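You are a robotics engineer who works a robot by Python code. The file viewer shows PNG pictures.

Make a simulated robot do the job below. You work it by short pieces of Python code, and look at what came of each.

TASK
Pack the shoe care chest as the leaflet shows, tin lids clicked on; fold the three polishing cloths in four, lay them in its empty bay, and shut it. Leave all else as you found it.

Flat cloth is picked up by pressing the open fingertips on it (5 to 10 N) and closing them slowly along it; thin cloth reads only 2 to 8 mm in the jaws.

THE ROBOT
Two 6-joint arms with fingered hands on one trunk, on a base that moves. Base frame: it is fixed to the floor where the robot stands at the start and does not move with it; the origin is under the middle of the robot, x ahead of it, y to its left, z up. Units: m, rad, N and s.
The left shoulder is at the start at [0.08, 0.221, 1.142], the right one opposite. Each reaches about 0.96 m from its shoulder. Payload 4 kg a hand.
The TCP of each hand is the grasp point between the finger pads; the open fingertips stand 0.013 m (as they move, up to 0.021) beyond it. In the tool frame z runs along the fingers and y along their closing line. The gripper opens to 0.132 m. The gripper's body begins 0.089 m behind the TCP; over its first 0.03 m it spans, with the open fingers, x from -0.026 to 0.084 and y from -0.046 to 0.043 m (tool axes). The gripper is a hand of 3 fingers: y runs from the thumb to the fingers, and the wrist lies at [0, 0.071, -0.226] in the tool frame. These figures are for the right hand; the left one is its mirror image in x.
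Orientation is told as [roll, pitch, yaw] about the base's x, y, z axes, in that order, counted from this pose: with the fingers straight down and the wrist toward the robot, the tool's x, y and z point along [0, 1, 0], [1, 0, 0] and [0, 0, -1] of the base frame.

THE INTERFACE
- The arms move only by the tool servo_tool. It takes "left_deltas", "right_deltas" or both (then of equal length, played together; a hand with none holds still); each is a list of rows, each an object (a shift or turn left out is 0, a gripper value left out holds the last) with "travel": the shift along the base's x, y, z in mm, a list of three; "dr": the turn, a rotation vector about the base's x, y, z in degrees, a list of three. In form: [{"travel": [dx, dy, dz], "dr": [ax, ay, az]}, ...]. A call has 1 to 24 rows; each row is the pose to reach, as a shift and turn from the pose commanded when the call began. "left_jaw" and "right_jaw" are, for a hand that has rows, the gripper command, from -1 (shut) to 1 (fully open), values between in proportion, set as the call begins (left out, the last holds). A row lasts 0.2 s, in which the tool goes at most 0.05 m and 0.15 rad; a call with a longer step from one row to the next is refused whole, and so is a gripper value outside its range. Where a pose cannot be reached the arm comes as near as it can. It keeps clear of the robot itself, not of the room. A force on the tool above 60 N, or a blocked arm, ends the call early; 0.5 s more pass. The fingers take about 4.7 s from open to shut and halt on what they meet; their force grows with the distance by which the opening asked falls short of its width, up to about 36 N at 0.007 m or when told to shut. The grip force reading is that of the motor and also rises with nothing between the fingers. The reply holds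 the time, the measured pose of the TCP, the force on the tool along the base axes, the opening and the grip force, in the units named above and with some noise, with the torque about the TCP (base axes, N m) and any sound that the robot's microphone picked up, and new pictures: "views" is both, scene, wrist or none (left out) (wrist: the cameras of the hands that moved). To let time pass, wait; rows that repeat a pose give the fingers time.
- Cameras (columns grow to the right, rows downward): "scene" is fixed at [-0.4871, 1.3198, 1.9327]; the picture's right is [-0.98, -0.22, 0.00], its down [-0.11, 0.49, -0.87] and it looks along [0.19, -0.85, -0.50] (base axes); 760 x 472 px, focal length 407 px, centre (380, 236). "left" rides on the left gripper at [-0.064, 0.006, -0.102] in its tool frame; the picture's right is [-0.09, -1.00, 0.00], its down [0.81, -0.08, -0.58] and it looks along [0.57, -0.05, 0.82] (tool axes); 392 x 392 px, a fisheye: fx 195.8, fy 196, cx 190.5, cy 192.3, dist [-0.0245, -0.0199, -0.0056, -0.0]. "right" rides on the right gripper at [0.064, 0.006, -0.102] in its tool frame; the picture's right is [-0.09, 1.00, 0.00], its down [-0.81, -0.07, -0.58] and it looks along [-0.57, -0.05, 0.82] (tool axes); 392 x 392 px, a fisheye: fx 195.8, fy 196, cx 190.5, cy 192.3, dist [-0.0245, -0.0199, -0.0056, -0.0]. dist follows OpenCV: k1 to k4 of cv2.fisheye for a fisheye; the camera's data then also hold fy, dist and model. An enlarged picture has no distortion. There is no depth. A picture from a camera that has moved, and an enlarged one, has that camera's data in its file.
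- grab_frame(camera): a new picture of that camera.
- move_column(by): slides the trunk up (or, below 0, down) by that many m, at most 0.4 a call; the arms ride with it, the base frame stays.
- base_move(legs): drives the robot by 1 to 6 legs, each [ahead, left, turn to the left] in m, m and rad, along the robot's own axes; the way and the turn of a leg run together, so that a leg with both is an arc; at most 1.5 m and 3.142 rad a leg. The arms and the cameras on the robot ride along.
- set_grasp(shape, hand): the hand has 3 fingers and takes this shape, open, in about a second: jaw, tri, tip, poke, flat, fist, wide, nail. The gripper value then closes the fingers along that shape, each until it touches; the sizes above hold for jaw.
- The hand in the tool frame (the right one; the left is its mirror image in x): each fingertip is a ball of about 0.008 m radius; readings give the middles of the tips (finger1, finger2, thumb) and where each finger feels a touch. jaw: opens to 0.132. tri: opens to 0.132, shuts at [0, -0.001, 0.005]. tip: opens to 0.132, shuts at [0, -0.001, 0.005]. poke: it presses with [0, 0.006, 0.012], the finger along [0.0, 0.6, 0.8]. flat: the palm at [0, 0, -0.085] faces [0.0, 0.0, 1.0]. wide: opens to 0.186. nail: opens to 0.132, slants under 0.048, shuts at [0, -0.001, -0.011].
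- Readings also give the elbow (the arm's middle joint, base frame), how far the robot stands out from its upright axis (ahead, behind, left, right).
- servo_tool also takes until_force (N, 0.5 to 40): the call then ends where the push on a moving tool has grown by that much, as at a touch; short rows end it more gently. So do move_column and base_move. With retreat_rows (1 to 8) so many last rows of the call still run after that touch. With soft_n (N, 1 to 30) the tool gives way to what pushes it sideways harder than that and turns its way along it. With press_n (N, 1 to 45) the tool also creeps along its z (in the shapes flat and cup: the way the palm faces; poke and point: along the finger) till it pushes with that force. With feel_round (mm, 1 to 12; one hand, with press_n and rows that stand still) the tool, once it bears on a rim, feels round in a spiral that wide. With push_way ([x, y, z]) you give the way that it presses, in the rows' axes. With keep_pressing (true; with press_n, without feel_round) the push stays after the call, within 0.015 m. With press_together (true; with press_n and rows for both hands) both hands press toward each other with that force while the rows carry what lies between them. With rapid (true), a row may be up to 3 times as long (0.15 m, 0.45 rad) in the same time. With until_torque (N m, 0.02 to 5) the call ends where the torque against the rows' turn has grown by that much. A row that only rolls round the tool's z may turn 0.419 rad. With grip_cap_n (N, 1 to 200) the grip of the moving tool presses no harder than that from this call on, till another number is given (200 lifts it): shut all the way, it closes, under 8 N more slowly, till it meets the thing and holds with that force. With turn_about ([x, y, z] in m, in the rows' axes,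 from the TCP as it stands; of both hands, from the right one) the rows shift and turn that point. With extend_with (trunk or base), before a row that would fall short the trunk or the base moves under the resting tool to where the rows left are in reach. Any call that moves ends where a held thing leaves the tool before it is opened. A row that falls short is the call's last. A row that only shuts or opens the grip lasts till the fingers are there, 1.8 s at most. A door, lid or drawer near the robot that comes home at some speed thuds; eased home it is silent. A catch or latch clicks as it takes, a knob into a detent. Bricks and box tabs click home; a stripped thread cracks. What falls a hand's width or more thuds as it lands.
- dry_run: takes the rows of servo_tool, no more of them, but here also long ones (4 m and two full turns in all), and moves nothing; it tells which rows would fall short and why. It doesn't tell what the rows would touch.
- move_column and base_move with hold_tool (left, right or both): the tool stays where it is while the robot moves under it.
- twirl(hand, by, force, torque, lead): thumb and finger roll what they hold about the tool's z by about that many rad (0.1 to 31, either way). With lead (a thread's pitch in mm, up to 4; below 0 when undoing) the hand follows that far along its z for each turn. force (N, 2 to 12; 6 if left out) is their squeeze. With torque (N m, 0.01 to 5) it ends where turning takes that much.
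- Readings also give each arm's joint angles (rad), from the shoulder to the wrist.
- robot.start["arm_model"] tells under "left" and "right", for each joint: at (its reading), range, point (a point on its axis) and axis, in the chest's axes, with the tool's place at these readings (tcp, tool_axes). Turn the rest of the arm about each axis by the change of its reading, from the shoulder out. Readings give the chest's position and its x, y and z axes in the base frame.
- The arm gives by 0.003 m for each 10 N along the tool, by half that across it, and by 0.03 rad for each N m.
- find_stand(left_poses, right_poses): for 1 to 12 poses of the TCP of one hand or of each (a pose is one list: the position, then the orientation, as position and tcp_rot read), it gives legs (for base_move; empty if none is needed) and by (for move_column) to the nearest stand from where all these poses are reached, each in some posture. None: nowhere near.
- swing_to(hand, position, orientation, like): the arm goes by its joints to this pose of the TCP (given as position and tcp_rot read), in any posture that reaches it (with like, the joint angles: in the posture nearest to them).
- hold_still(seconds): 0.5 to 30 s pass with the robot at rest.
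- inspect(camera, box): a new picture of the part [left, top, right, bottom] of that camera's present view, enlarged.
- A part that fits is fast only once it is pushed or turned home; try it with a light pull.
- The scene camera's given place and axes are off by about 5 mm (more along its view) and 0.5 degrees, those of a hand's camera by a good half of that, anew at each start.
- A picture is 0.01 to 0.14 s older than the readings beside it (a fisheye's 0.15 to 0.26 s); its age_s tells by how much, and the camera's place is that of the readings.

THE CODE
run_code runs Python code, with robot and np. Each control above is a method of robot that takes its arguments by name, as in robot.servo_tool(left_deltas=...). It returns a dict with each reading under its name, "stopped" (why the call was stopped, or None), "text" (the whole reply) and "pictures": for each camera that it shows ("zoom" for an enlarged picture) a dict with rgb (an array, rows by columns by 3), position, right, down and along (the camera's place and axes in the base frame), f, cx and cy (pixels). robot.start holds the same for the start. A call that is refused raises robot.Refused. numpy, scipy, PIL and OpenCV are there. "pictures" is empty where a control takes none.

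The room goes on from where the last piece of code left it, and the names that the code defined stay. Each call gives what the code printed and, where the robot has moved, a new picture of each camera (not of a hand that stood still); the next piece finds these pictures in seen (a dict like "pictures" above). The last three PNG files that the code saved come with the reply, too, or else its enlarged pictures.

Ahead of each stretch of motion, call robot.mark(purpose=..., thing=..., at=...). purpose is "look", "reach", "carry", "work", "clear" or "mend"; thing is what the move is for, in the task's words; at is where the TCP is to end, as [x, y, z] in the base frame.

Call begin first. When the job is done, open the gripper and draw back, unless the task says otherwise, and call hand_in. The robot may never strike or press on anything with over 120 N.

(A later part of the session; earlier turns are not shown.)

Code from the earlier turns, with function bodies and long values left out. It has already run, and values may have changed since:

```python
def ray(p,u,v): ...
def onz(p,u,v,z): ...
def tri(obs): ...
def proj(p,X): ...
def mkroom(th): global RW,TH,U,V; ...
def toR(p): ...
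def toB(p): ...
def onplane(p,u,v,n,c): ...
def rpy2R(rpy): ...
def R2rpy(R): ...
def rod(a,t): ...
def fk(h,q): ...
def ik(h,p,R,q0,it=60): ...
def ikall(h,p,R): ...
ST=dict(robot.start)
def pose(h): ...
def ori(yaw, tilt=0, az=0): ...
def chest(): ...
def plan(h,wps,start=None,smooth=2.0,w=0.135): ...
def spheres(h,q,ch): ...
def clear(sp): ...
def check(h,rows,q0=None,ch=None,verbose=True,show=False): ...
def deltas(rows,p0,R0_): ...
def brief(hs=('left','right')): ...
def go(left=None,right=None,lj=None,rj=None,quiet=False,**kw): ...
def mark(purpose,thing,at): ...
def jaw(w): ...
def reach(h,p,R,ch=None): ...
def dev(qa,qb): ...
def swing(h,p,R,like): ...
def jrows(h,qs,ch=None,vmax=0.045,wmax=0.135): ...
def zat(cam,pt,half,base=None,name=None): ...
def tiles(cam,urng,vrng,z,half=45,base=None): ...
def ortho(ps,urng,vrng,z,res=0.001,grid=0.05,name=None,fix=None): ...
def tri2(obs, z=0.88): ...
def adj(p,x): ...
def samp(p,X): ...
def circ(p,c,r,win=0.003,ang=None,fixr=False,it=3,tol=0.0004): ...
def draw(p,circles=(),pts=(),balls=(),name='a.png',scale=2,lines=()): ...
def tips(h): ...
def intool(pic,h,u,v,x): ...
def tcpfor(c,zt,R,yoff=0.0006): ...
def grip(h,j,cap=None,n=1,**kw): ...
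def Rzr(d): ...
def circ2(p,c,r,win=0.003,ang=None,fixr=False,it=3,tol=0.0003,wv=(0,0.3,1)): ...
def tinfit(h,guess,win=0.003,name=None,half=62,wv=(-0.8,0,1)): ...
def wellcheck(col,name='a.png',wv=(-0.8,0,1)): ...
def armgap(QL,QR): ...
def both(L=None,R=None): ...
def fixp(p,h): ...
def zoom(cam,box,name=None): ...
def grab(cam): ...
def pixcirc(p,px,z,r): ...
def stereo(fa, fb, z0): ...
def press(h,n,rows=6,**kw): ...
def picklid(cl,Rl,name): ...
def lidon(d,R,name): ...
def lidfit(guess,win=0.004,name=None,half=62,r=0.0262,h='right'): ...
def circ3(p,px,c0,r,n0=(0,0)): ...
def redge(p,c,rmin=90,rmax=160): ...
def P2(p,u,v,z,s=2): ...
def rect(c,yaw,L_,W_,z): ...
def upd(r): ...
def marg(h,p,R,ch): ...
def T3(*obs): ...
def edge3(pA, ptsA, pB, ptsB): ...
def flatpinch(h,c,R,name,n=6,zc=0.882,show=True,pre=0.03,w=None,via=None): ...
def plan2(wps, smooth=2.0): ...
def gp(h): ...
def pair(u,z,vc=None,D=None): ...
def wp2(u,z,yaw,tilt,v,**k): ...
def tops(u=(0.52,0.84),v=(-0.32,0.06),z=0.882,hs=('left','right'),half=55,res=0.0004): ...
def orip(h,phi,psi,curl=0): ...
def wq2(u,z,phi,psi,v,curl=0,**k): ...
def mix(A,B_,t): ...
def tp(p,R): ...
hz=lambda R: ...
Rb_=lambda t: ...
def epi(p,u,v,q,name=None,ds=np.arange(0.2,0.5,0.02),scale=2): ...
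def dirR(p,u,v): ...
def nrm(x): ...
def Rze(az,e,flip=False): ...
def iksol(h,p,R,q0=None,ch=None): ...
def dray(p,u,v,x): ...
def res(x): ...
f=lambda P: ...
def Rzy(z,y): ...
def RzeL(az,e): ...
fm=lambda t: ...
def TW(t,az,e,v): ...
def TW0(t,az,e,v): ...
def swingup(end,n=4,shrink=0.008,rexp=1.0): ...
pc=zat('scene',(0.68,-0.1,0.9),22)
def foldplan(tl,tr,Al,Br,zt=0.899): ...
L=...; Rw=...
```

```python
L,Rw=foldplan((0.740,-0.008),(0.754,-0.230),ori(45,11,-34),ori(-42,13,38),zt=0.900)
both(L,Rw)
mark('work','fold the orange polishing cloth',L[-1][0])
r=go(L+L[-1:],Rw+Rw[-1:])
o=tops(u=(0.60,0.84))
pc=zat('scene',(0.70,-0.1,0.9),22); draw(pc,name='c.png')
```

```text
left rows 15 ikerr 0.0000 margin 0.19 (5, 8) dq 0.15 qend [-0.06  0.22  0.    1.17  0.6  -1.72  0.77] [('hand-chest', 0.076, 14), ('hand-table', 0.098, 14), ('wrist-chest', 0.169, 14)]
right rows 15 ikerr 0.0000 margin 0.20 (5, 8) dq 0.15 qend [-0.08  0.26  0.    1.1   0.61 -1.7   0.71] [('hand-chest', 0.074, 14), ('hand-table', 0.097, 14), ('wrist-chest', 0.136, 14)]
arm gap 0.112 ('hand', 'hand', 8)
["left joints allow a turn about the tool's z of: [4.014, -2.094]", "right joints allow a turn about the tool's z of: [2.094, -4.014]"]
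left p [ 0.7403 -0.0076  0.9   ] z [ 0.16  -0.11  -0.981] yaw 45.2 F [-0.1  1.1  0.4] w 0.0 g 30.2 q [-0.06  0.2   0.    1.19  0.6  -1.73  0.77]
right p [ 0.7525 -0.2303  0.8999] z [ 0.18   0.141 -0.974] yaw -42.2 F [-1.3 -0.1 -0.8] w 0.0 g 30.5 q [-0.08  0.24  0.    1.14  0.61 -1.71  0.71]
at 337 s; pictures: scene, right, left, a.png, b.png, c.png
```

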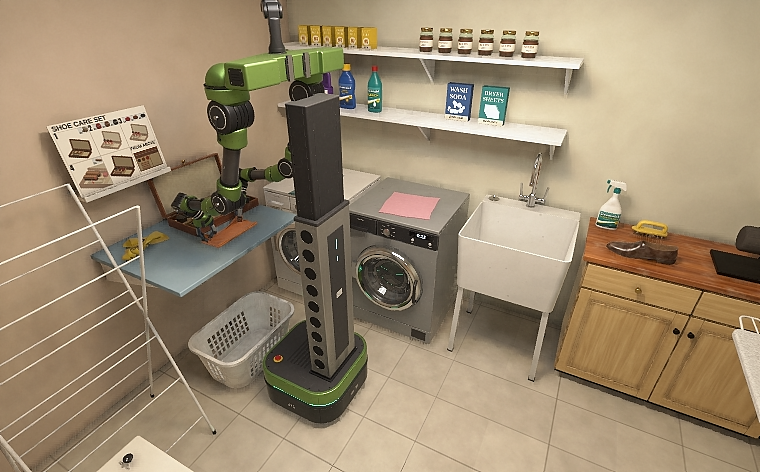

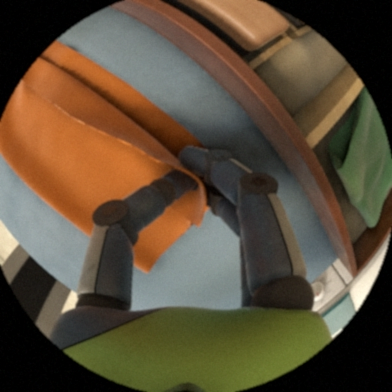

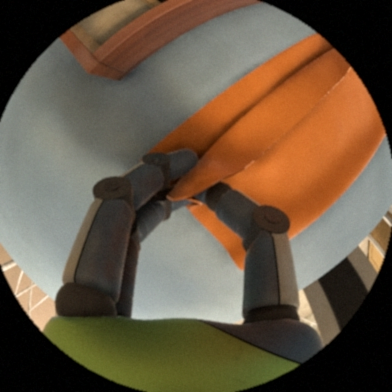

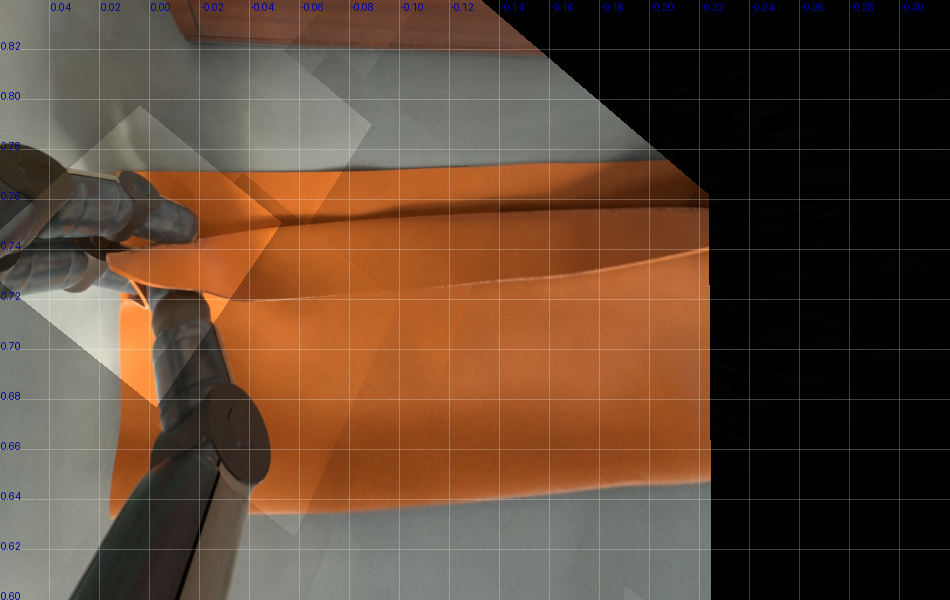

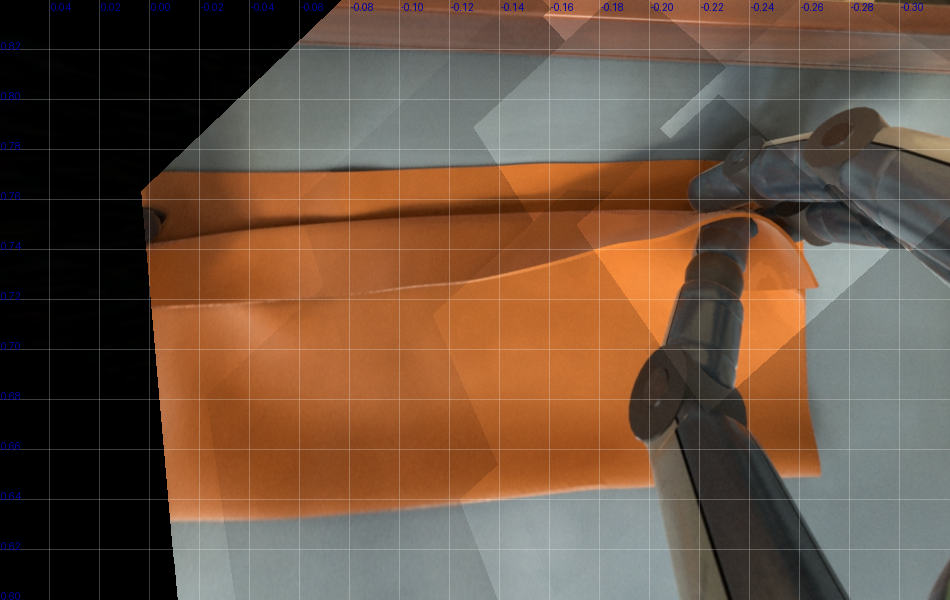

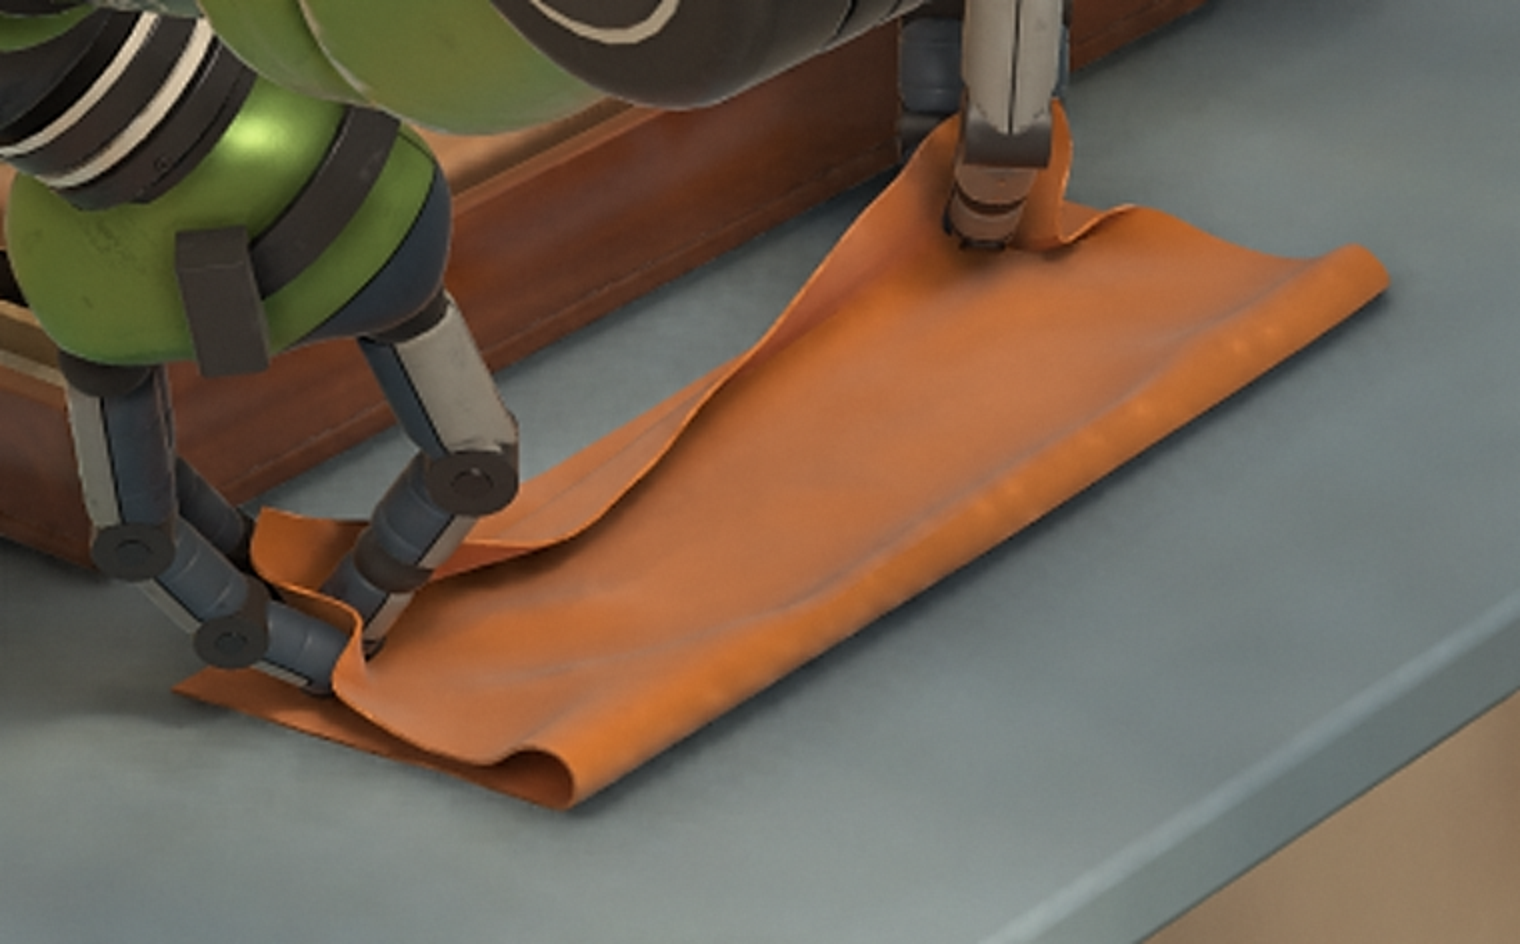

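```python
pl,Rl=pose('left');pr,Rr=pose('right')
hz=lambda R:nrm([R[0,1],R[1,1],0])
L,Rw=plan2([(pl+0.015*hz(Rl)+[0,0,0.002],Rl,pr+0.013*hz(Rr)+[0,0,0.002],Rr,0.01,5),(pl+0.028*hz(Rl)+[0,0,0.02],Rl,pr+0.024*hz(Rr)+[0,0,0.022],Rr,0.012),(pl+0.034*hz(Rl)+[0,0,0.075],Rl,pr+0.03*hz(Rr)+[0,0,0.075],Rr,0.03)],smooth=1.5)
both(L,Rw)
mark('clear','orange polishing cloth',L[-1][0])
r=go(L+L[-1:],Rw+Rw[-1:],lj=jaw(0.042),rj=jaw(0.042),until_force=None) if False else go(L+L[-1:],Rw+Rw[-1:],lj=jaw(0.042),rj=jaw(0.042))
o=tops(u=(0.60,0.84))
pc=zat('scene',(0.70,-0.1,0.9),22); draw(pc,name='c.png')
```

```text
left rows 11 ikerr 0.0000 margin 0.08 (5, 10) dq 0.08 qend [-0.01  0.24  0.    1.36  0.62 -1.93  0.85] [('hand-chest', 0.074, 4), ('hand-table', 0.098, 0), ('wrist-chest', 0.169, 0)]
right rows 11 ikerr 0.0000 margin 0.10 (5, 10) dq 0.08 qend [-0.04  0.27  0.    1.32  0.62 -1.91  0.8 ] [('hand-chest', 0.073, 3), ('hand-table', 0.097, 0), ('wrist-chest', 0.136, 0)]
arm gap 0.118 ('hand', 'hand', 0)
["left joints allow a turn about the tool's z of: [0.175, -2.094]", "right joints allow a turn about the tool's z of: [2.094, -0.175]"]
left p [0.7638 0.0169 0.975 ] z [ 0.16  -0.11  -0.981] yaw 45.3 F [0.3 0.9 0.3] w 0.0427 g 0.1 q [-0.    0.23  0.    1.38  0.62 -1.93  0.86]
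right p [ 0.7749 -0.2506  0.9747] z [ 0.179  0.139 -0.974] yaw -42.3 F [-1.  -0.1 -0.9] w 0.0426 g 0.1 q [-0.04  0.26  0.    1.33  0.62 -1.91  0.8 ]
at 341 s; pictures: scene, right, left, a.png, b.png, c.png
```

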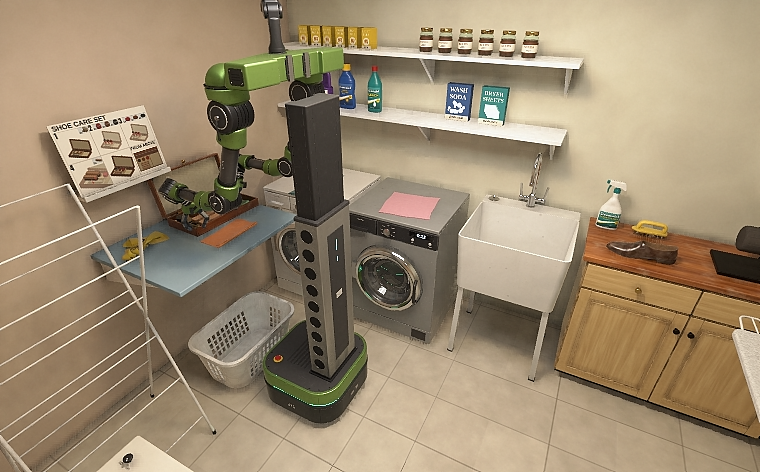

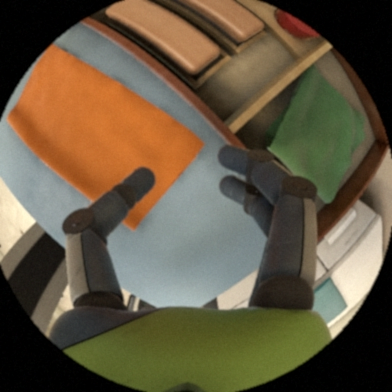

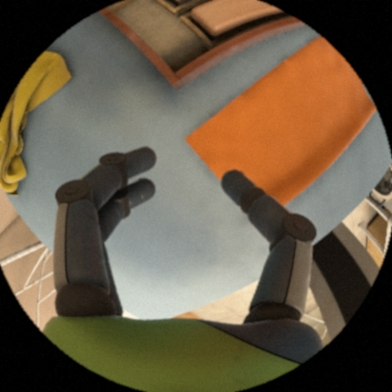

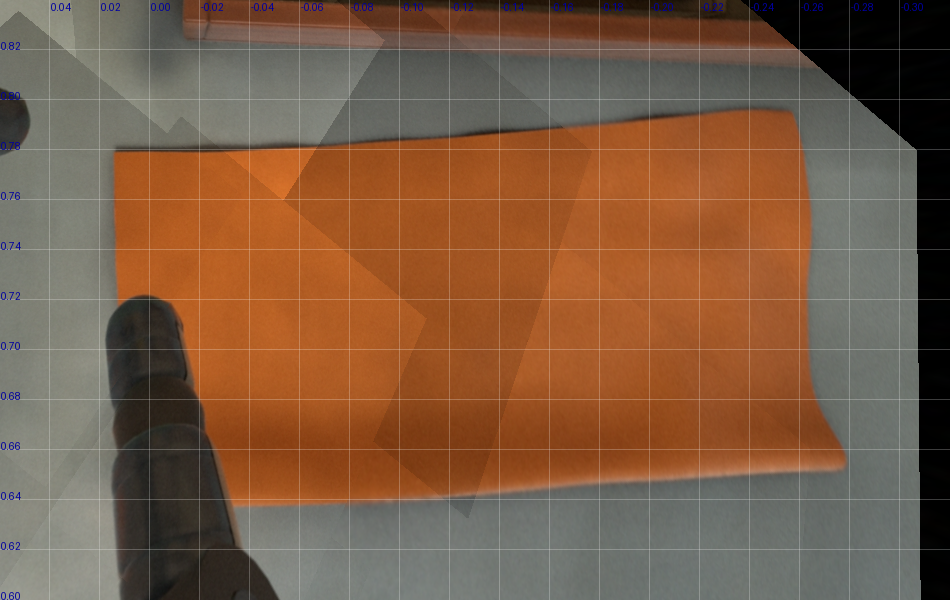

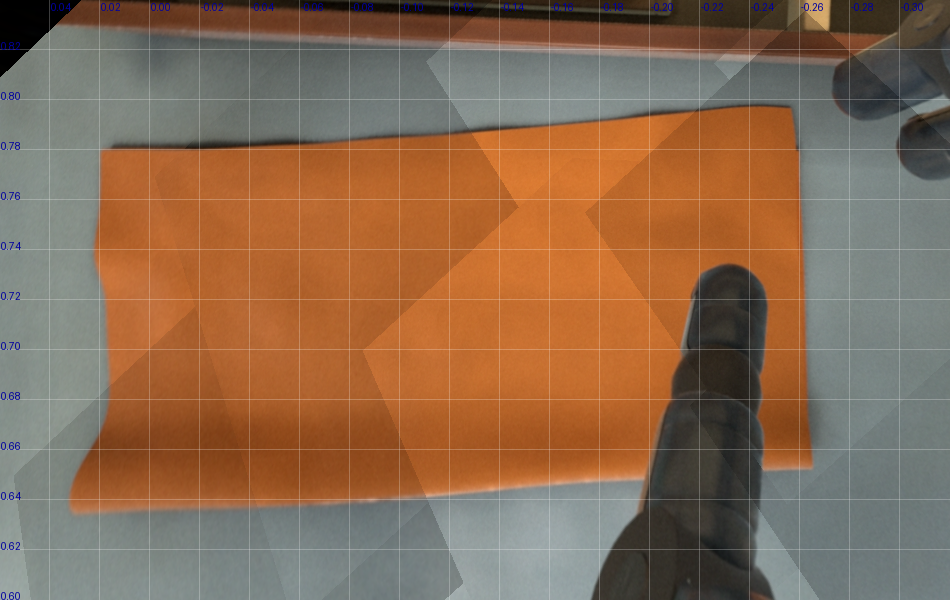

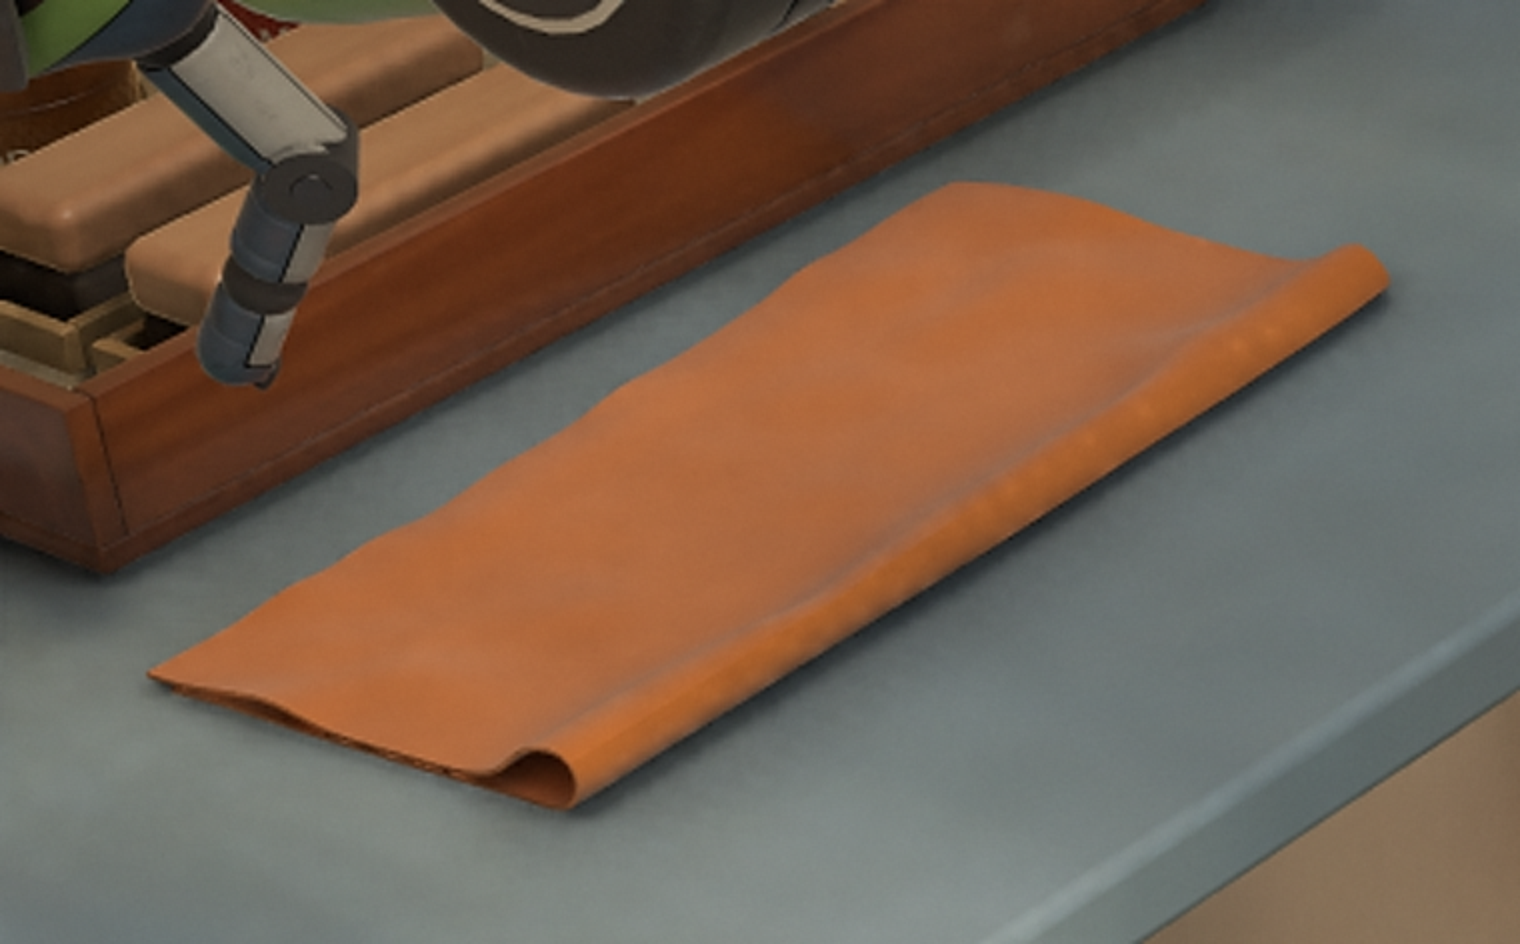

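```python
pa=zat('right',(0.92,-0.35,0.9),62); draw(pa,name='a.png',scale=2)
pc=zat('scene',(0.92,-0.35,0.92),14); draw(pc,name='c.png')
c=(0.714,-0.123);R=ori(-86.7,3,8)
pg=tcpfor(c,0.884+0.008,R,yoff=0);print(pg,fm(iksol('right',pg,R)))
for p,R2 in [((0.78,-0.22,1.065),ori(-115,14,10)),((0.985,-0.356,1.06),ori(-171,20,9)),((1.01,-0.356,1.025),ori(-176,20,6)),((0.895,-0.356,0.94),ori(-176,27,6))]:
    print(p,fm(iksol('right',p,R2,q0=[0,0.4,0,1.0,0.3,-1.2,2.0])))
```

```text
[ 0.7138 -0.123   0.8965] [0.0, 0.8, 'hand-chest', 0.066, array([-0.36,  0.15,  0.  ,  1.25,  0.7 , -1.21,  1.66])]
(0.78, -0.22, 1.065) [0.0, 0.74, 'hand-chest', 0.222, array([-0.14,  0.04,  0.  ,  1.83,  0.61, -1.26,  2.06])]
(0.985, -0.356, 1.06) [0.0, 0.23, 'hand-clid3', 0.085, array([ 0.06,  0.43,  0.  ,  1.22,  0.32, -0.64,  2.77])]
(1.01, -0.356, 1.025) [0.0, 0.12, 'hand-clid3', 0.06, array([ 0.04,  0.52,  0.  ,  0.97,  0.23, -0.46,  2.89])]
(0.895, -0.356, 0.94) [0.0, 0.47, 'hand-chest', 0.078, array([ 0.06,  0.16,  0.  ,  1.21,  0.59, -0.23,  2.53])]
at 341 s; pictures: a.png, c.png
```

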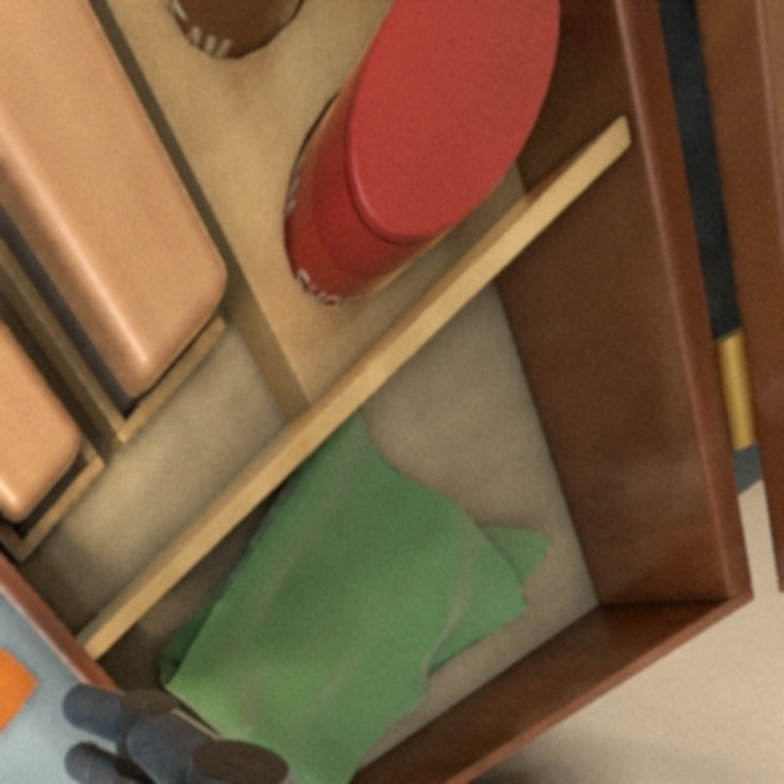

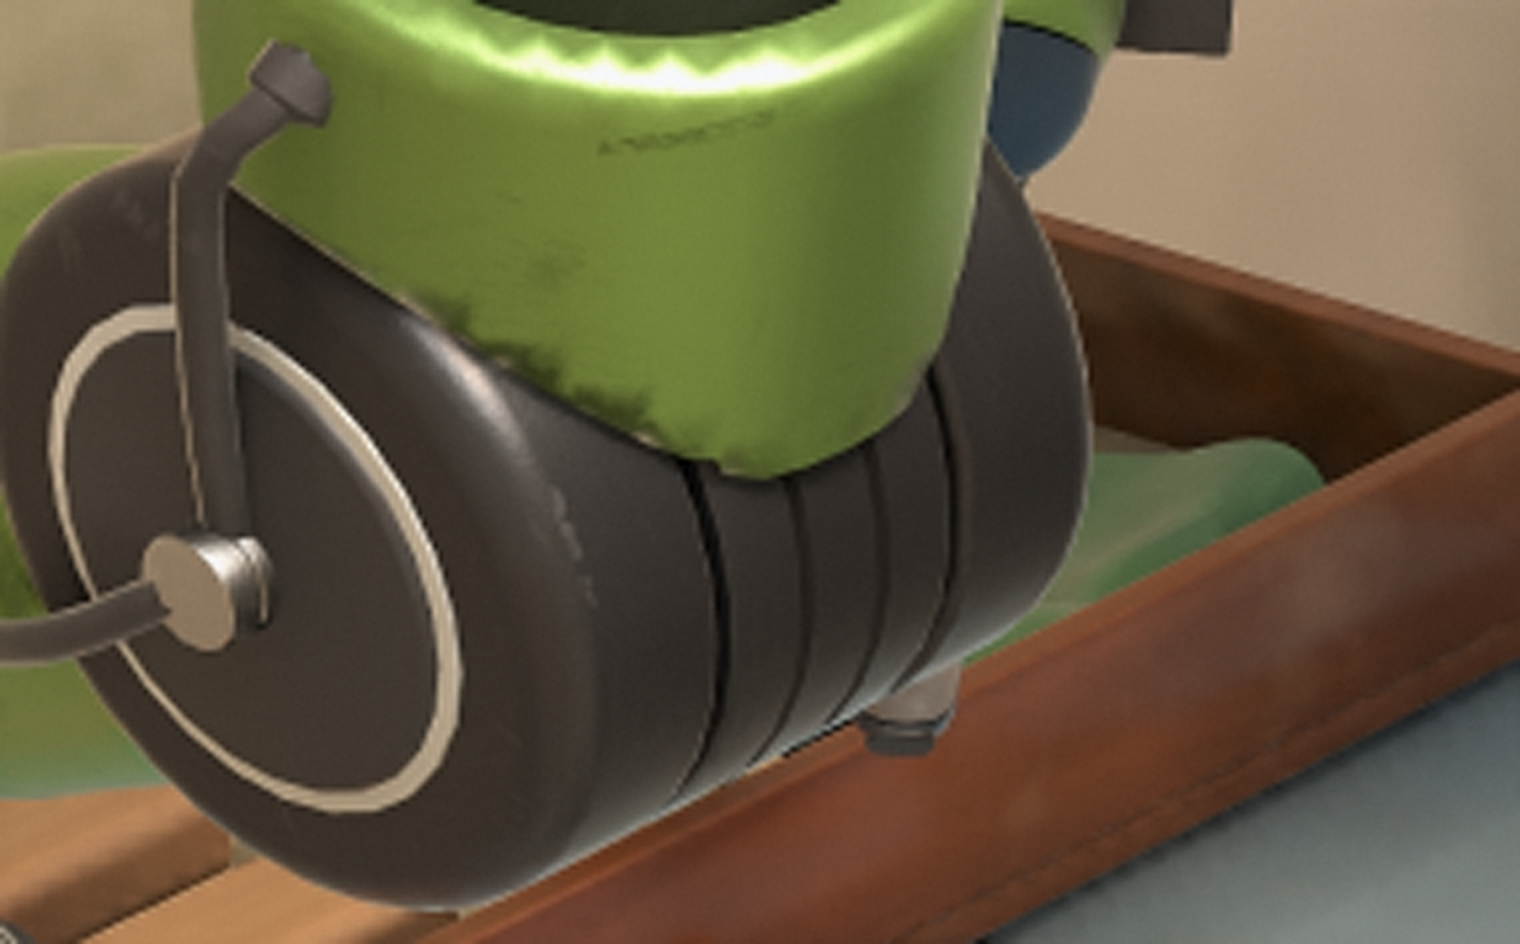

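```python
ty=tiles('left',(0.86,1.13),(0.0,0.34),0.885,half=40);ortho(ty,(0.86,1.13),(0.0,0.34),0.885,res=0.00035,name='a.png',grid=0.02)
pb=zat('left',(0.99,0.18,0.9),62); draw(pb,name='b.png',scale=3)
pc=zat('scene',(0.99,0.18,0.9),18); draw(pc,name='c.png')
```

```text
at 341 s; pictures: a.png, b.png, c.png
```

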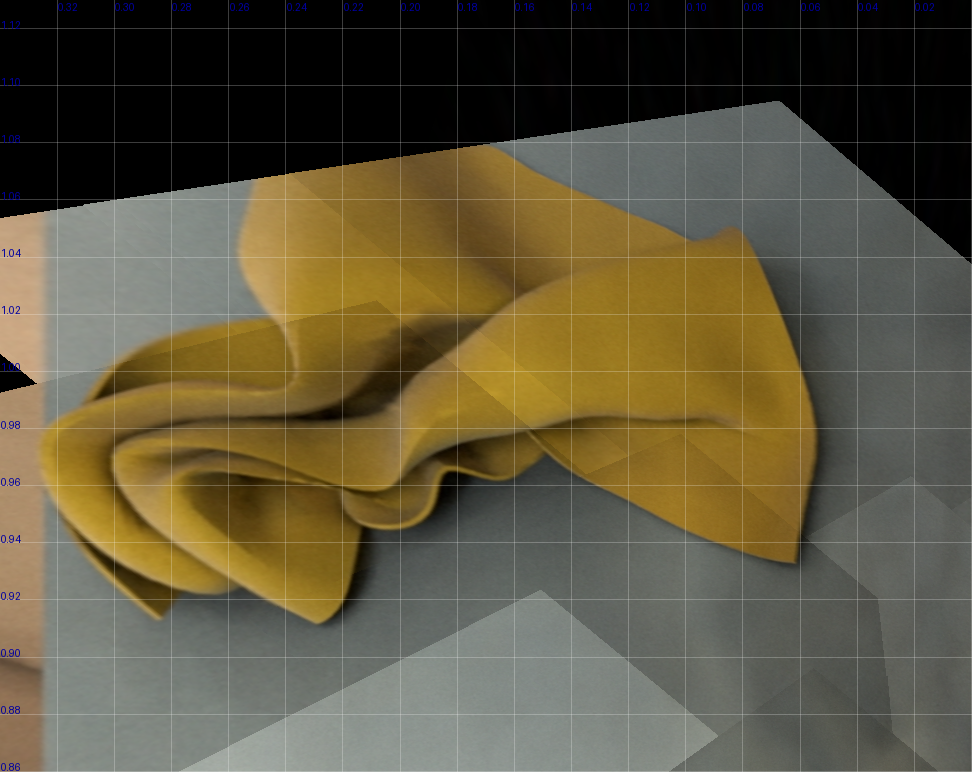

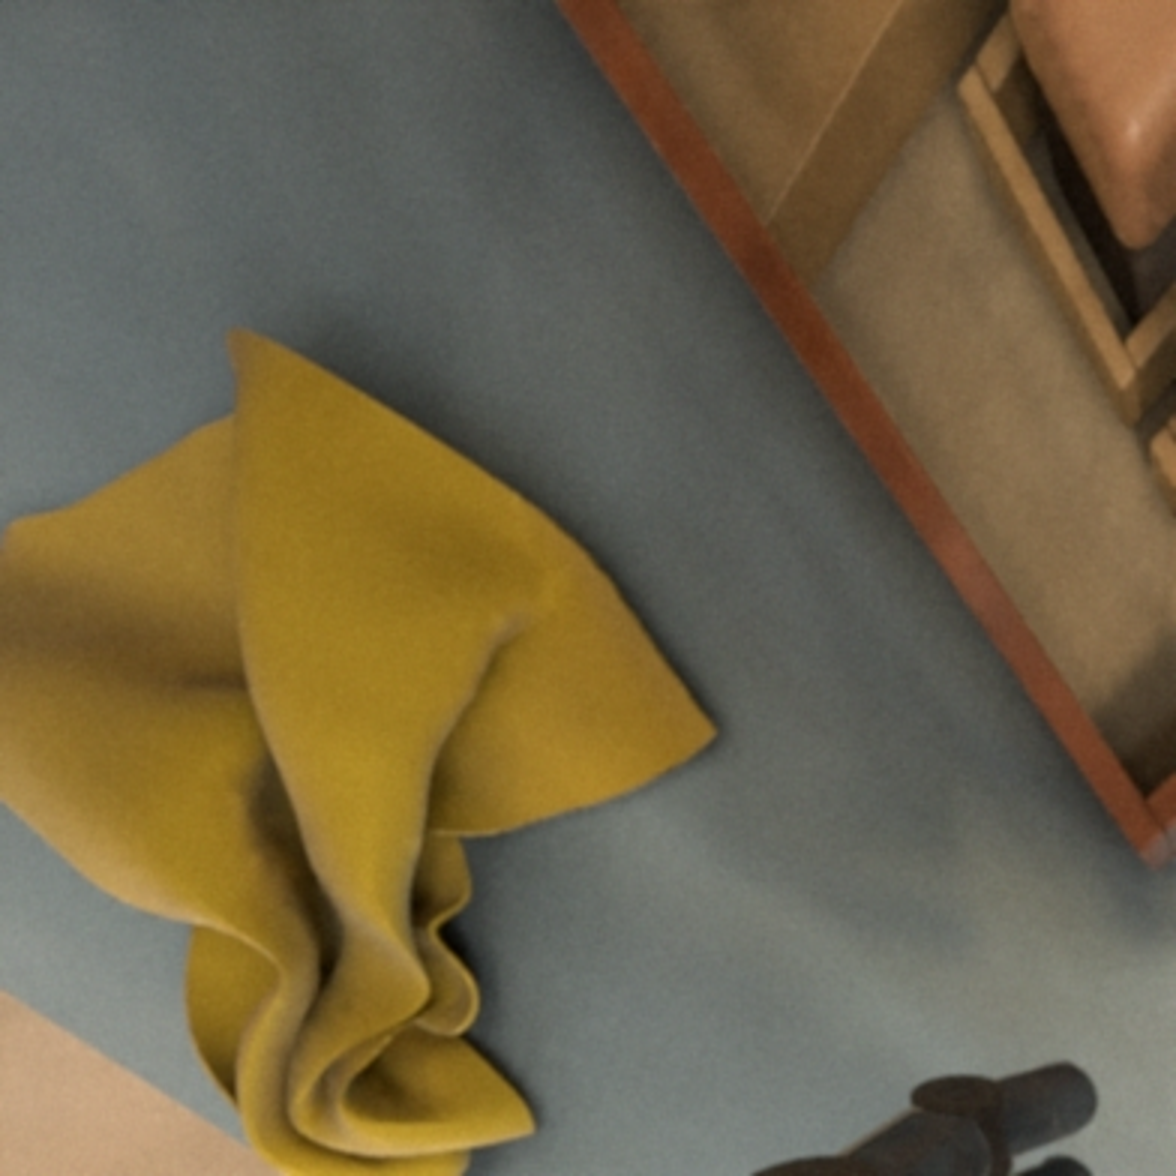

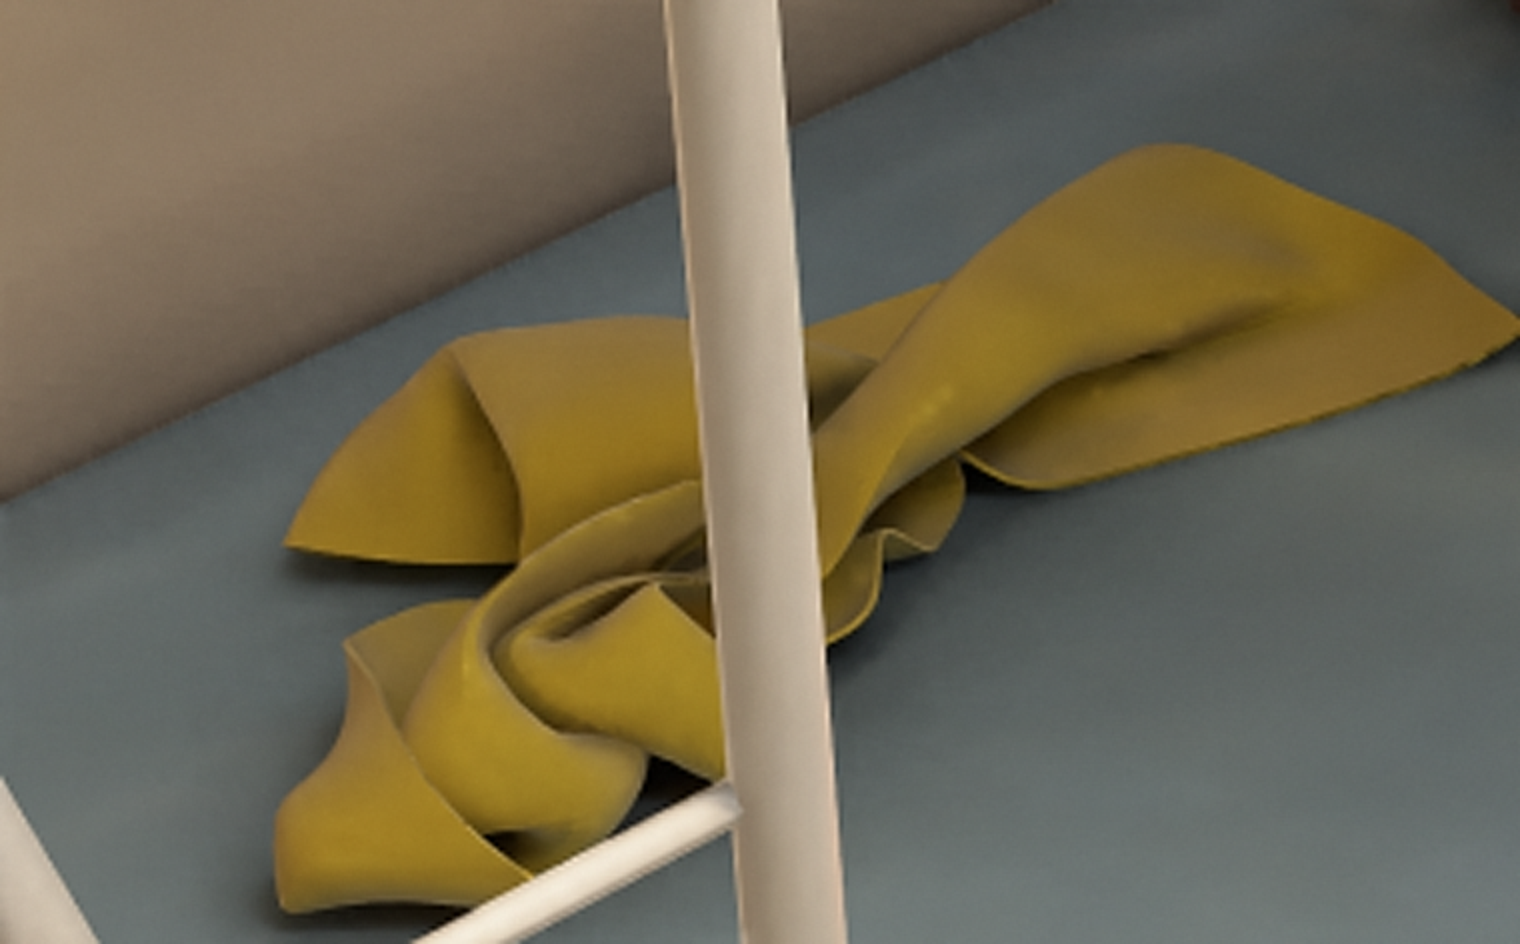

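```python
pb2=zat('left',(0.94,0.24,0.9),30); draw(pb2,name='b.png',scale=3)
pc2=zat('scene',(0.94,0.24,0.9),9); draw(pc2,name='c.png')
epi(pc,655/2,583/2,pb2,'b.png',ds=np.arange(1.80,1.92,0.01),scale=3)
```

```text
1.8 [0.611 0.401 1.109] [ 522. 3864.]
1.81 [0.619 0.397 1.104] [ 515. 3772.]
1.82 [0.627 0.393 1.1  ] [ 508. 3680.]
1.83 [0.635 0.388 1.095] [ 501. 3590.]
1.84 [0.643 0.384 1.09 ] [ 494. 3500.]
1.85 [0.651 0.38  1.086] [ 487. 3411.]
1.86 [0.659 0.376 1.081] [ 480. 3323.]
1.87 [0.666 0.372 1.077] [ 473. 3236.]
1.88 [0.674 0.368 1.072] [ 467. 3149.]
1.89 [0.682 0.364 1.068] [ 460. 3063.]
1.9 [0.69  0.36  1.063] [ 454. 2978.]
1.91 [0.698 0.356 1.058] [ 447. 2894.]
at 341 s; pictures: c.png, b.png
```

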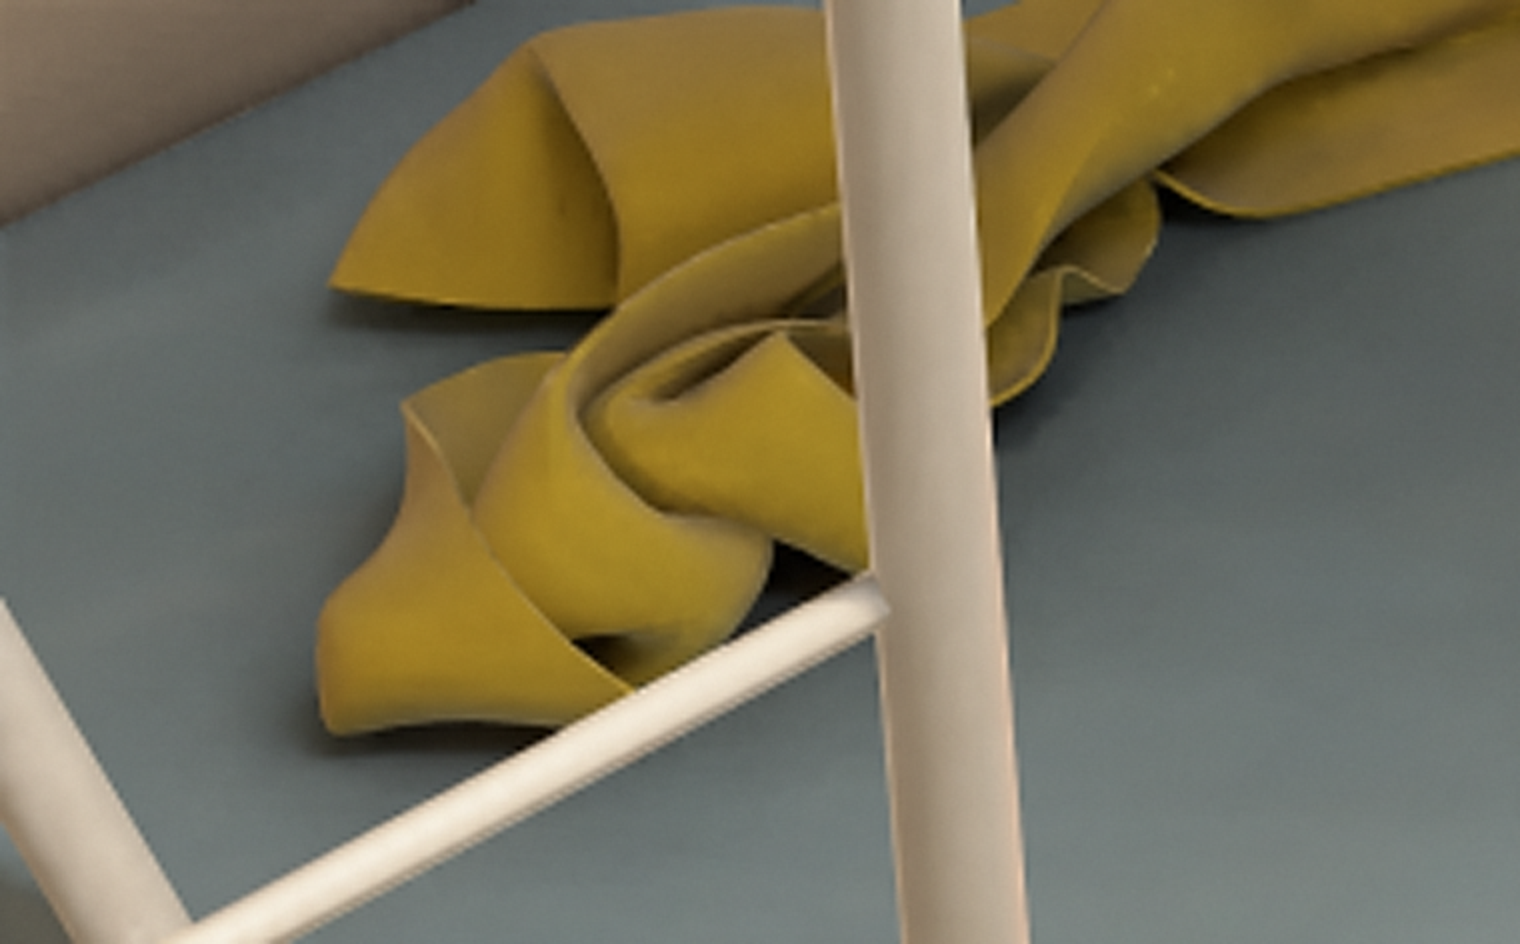

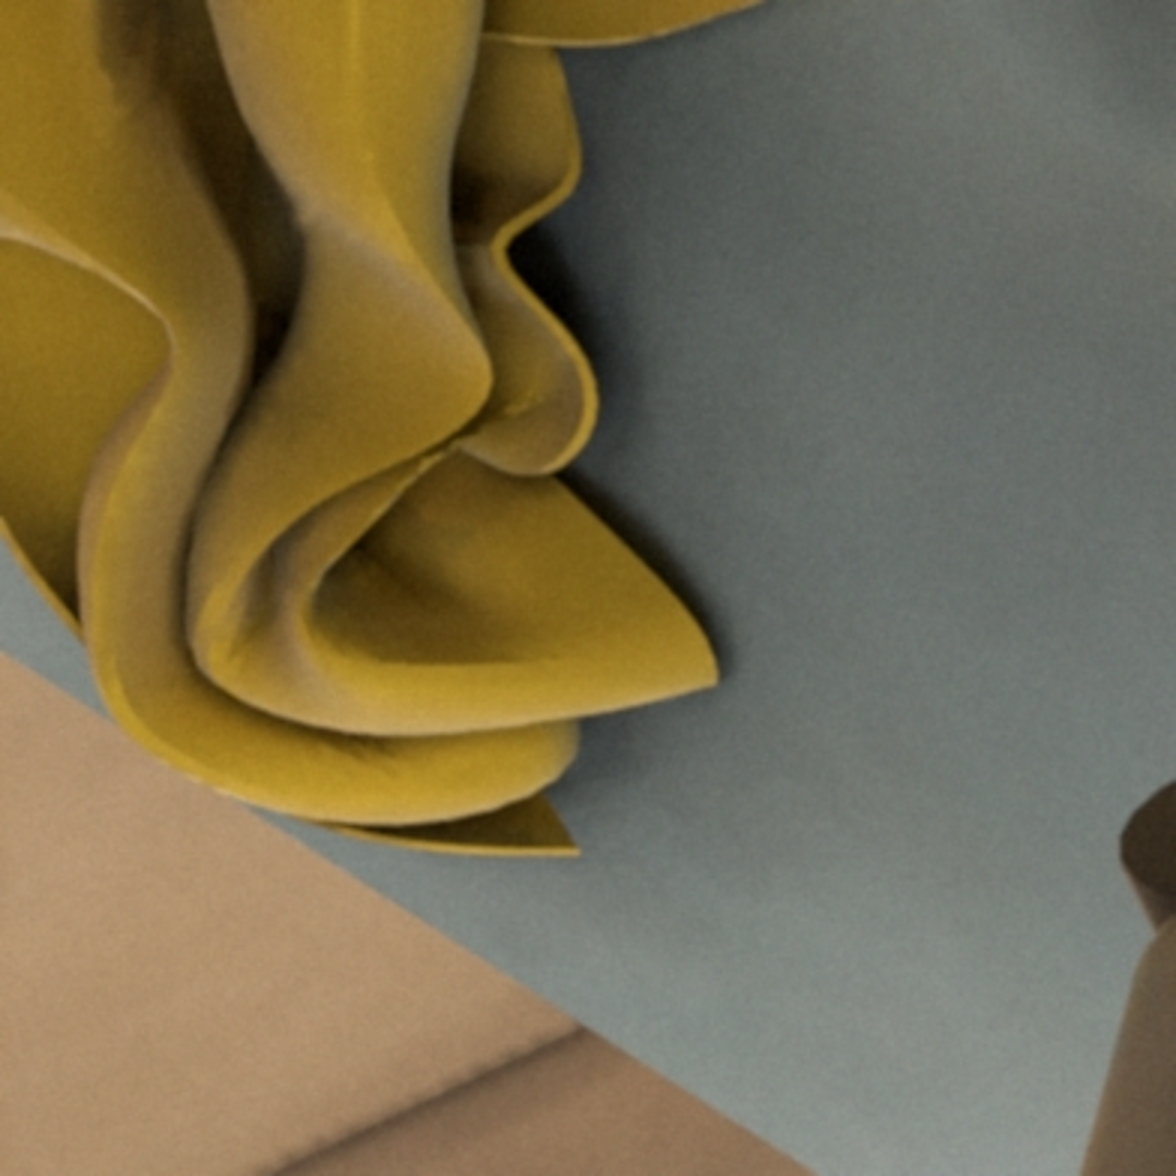

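```python
c=(0.714,-0.123);R=ori(-86.7,3,8)
pg=tcpfor(c,0.884+0.008+0.012*abs(R[2,0]),R,yoff=0)
Rw=plan('right',[(pg+[0,0,0.035],R,0.03),(pg+[0,0,0.008],R,0.014)],smooth=1.5)
L=plan('left',[((0.85,0.09,0.985),ori(105,8,0),0.03)])
both(L,Rw)
print(fm(iksol('left',(0.965,0.088,0.896),ori(165,2,0),q0=[0,0.6,0,0.6,0.1,-1.0,2.6])))
mark('reach','orange polishing cloth',pg)
r=go(L,Rw,rj=jaw(0.044),lj=jaw(0.036))
mark('work','pinch up the orange polishing cloth',pg)
r=press('right',7,rows=5,push_way=[0,0,-1])
zoom('right',[110,100,270,240],'a.png')
r=upd(robot.servo_tool(right_deltas=[dict(travel=[0,0,0],dr=[0,0,0])]*8,right_jaw=-1.0,press_n=7,push_way=[0,0,-1],grip_cap_n=30))
print(r['stopped'],r['time'],ST['right_fingertips']);brief(['right'])
zoom('right',[110,100,270,240],'b.png')
pc=zat('scene',(0.71,-0.12,0.9),20); draw(pc,name='c.png')
```

```text
left rows 10 ikerr 0.0000 margin 0.09 (5, 0) dq 0.10 qend [ 0.13  0.31  0.    1.28  0.72 -1.39  1.6 ] [('hand-shelf', 0.108, 9), ('hand-leaf', 0.135, 9), ('hand-chest', 0.142, 0)]
right rows 10 ikerr 0.0000 margin 0.12 (5, 0) dq 0.15 qend [-0.36  0.15  0.    1.28  0.7  -1.23  1.68] [('hand-chest', 0.074, 9), ('hand-table', 0.105, 9), ('wrist-chest', 0.162, 9)]
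arm gap 0.139 ('fing', 'hand', 6)
[0.0329, 0.0, 'wrist-shelf', 0.077, array([ 0.02,  0.88,  0.  ,  0.03,  0.52, -0.24,  2.43])]
["left joints allow a turn about the tool's z of: [1.571, -1.222]", "right joints allow a turn about the tool's z of: [1.047, -5.061]"]
left p [0.8502 0.0904 0.9855] z [ 0.129  0.003 -0.992] yaw 104.9 F [ 0.5  0.4 -0.4] w 0.0352 g 0.1 q [ 0.13  0.31  0.    1.29  0.72 -1.4   1.61]
right p [ 0.7128 -0.123   0.9051] z [ 0.052  0.005 -0.999] yaw -86.7 F [-0.9  0.3 -1. ] w 0.0446 g 0.1 q [-0.37  0.14  0.    1.3   0.69 -1.23  1.69]
None [] t 344.7 [-1.3, 0.55, 2.48]
right p [ 0.7138 -0.123   0.8952] z [ 0.051  0.001 -0.999] yaw -86.7 F [-3.3 -0.9  9.6] w 0.0454 g 0.0 q [-0.37  0.15  0.    1.25  0.7  -1.2   1.67]
None 349.0 [[0.012, 0.0075, 0.0049], [-0.0121, 0.0102, 0.005], [0.0, -0.0055, 0.0036]]
right p [ 0.7149 -0.1223  0.8958] z [ 0.056  0.005 -0.998] yaw -86.6 F [-1.   0.1  6.9] w 0.0 g 29.7 q [-0.37  0.15  0.    1.25  0.7  -1.2   1.66]
at 349 s; pictures: scene, right, left, a.png, b.png, c.png
```

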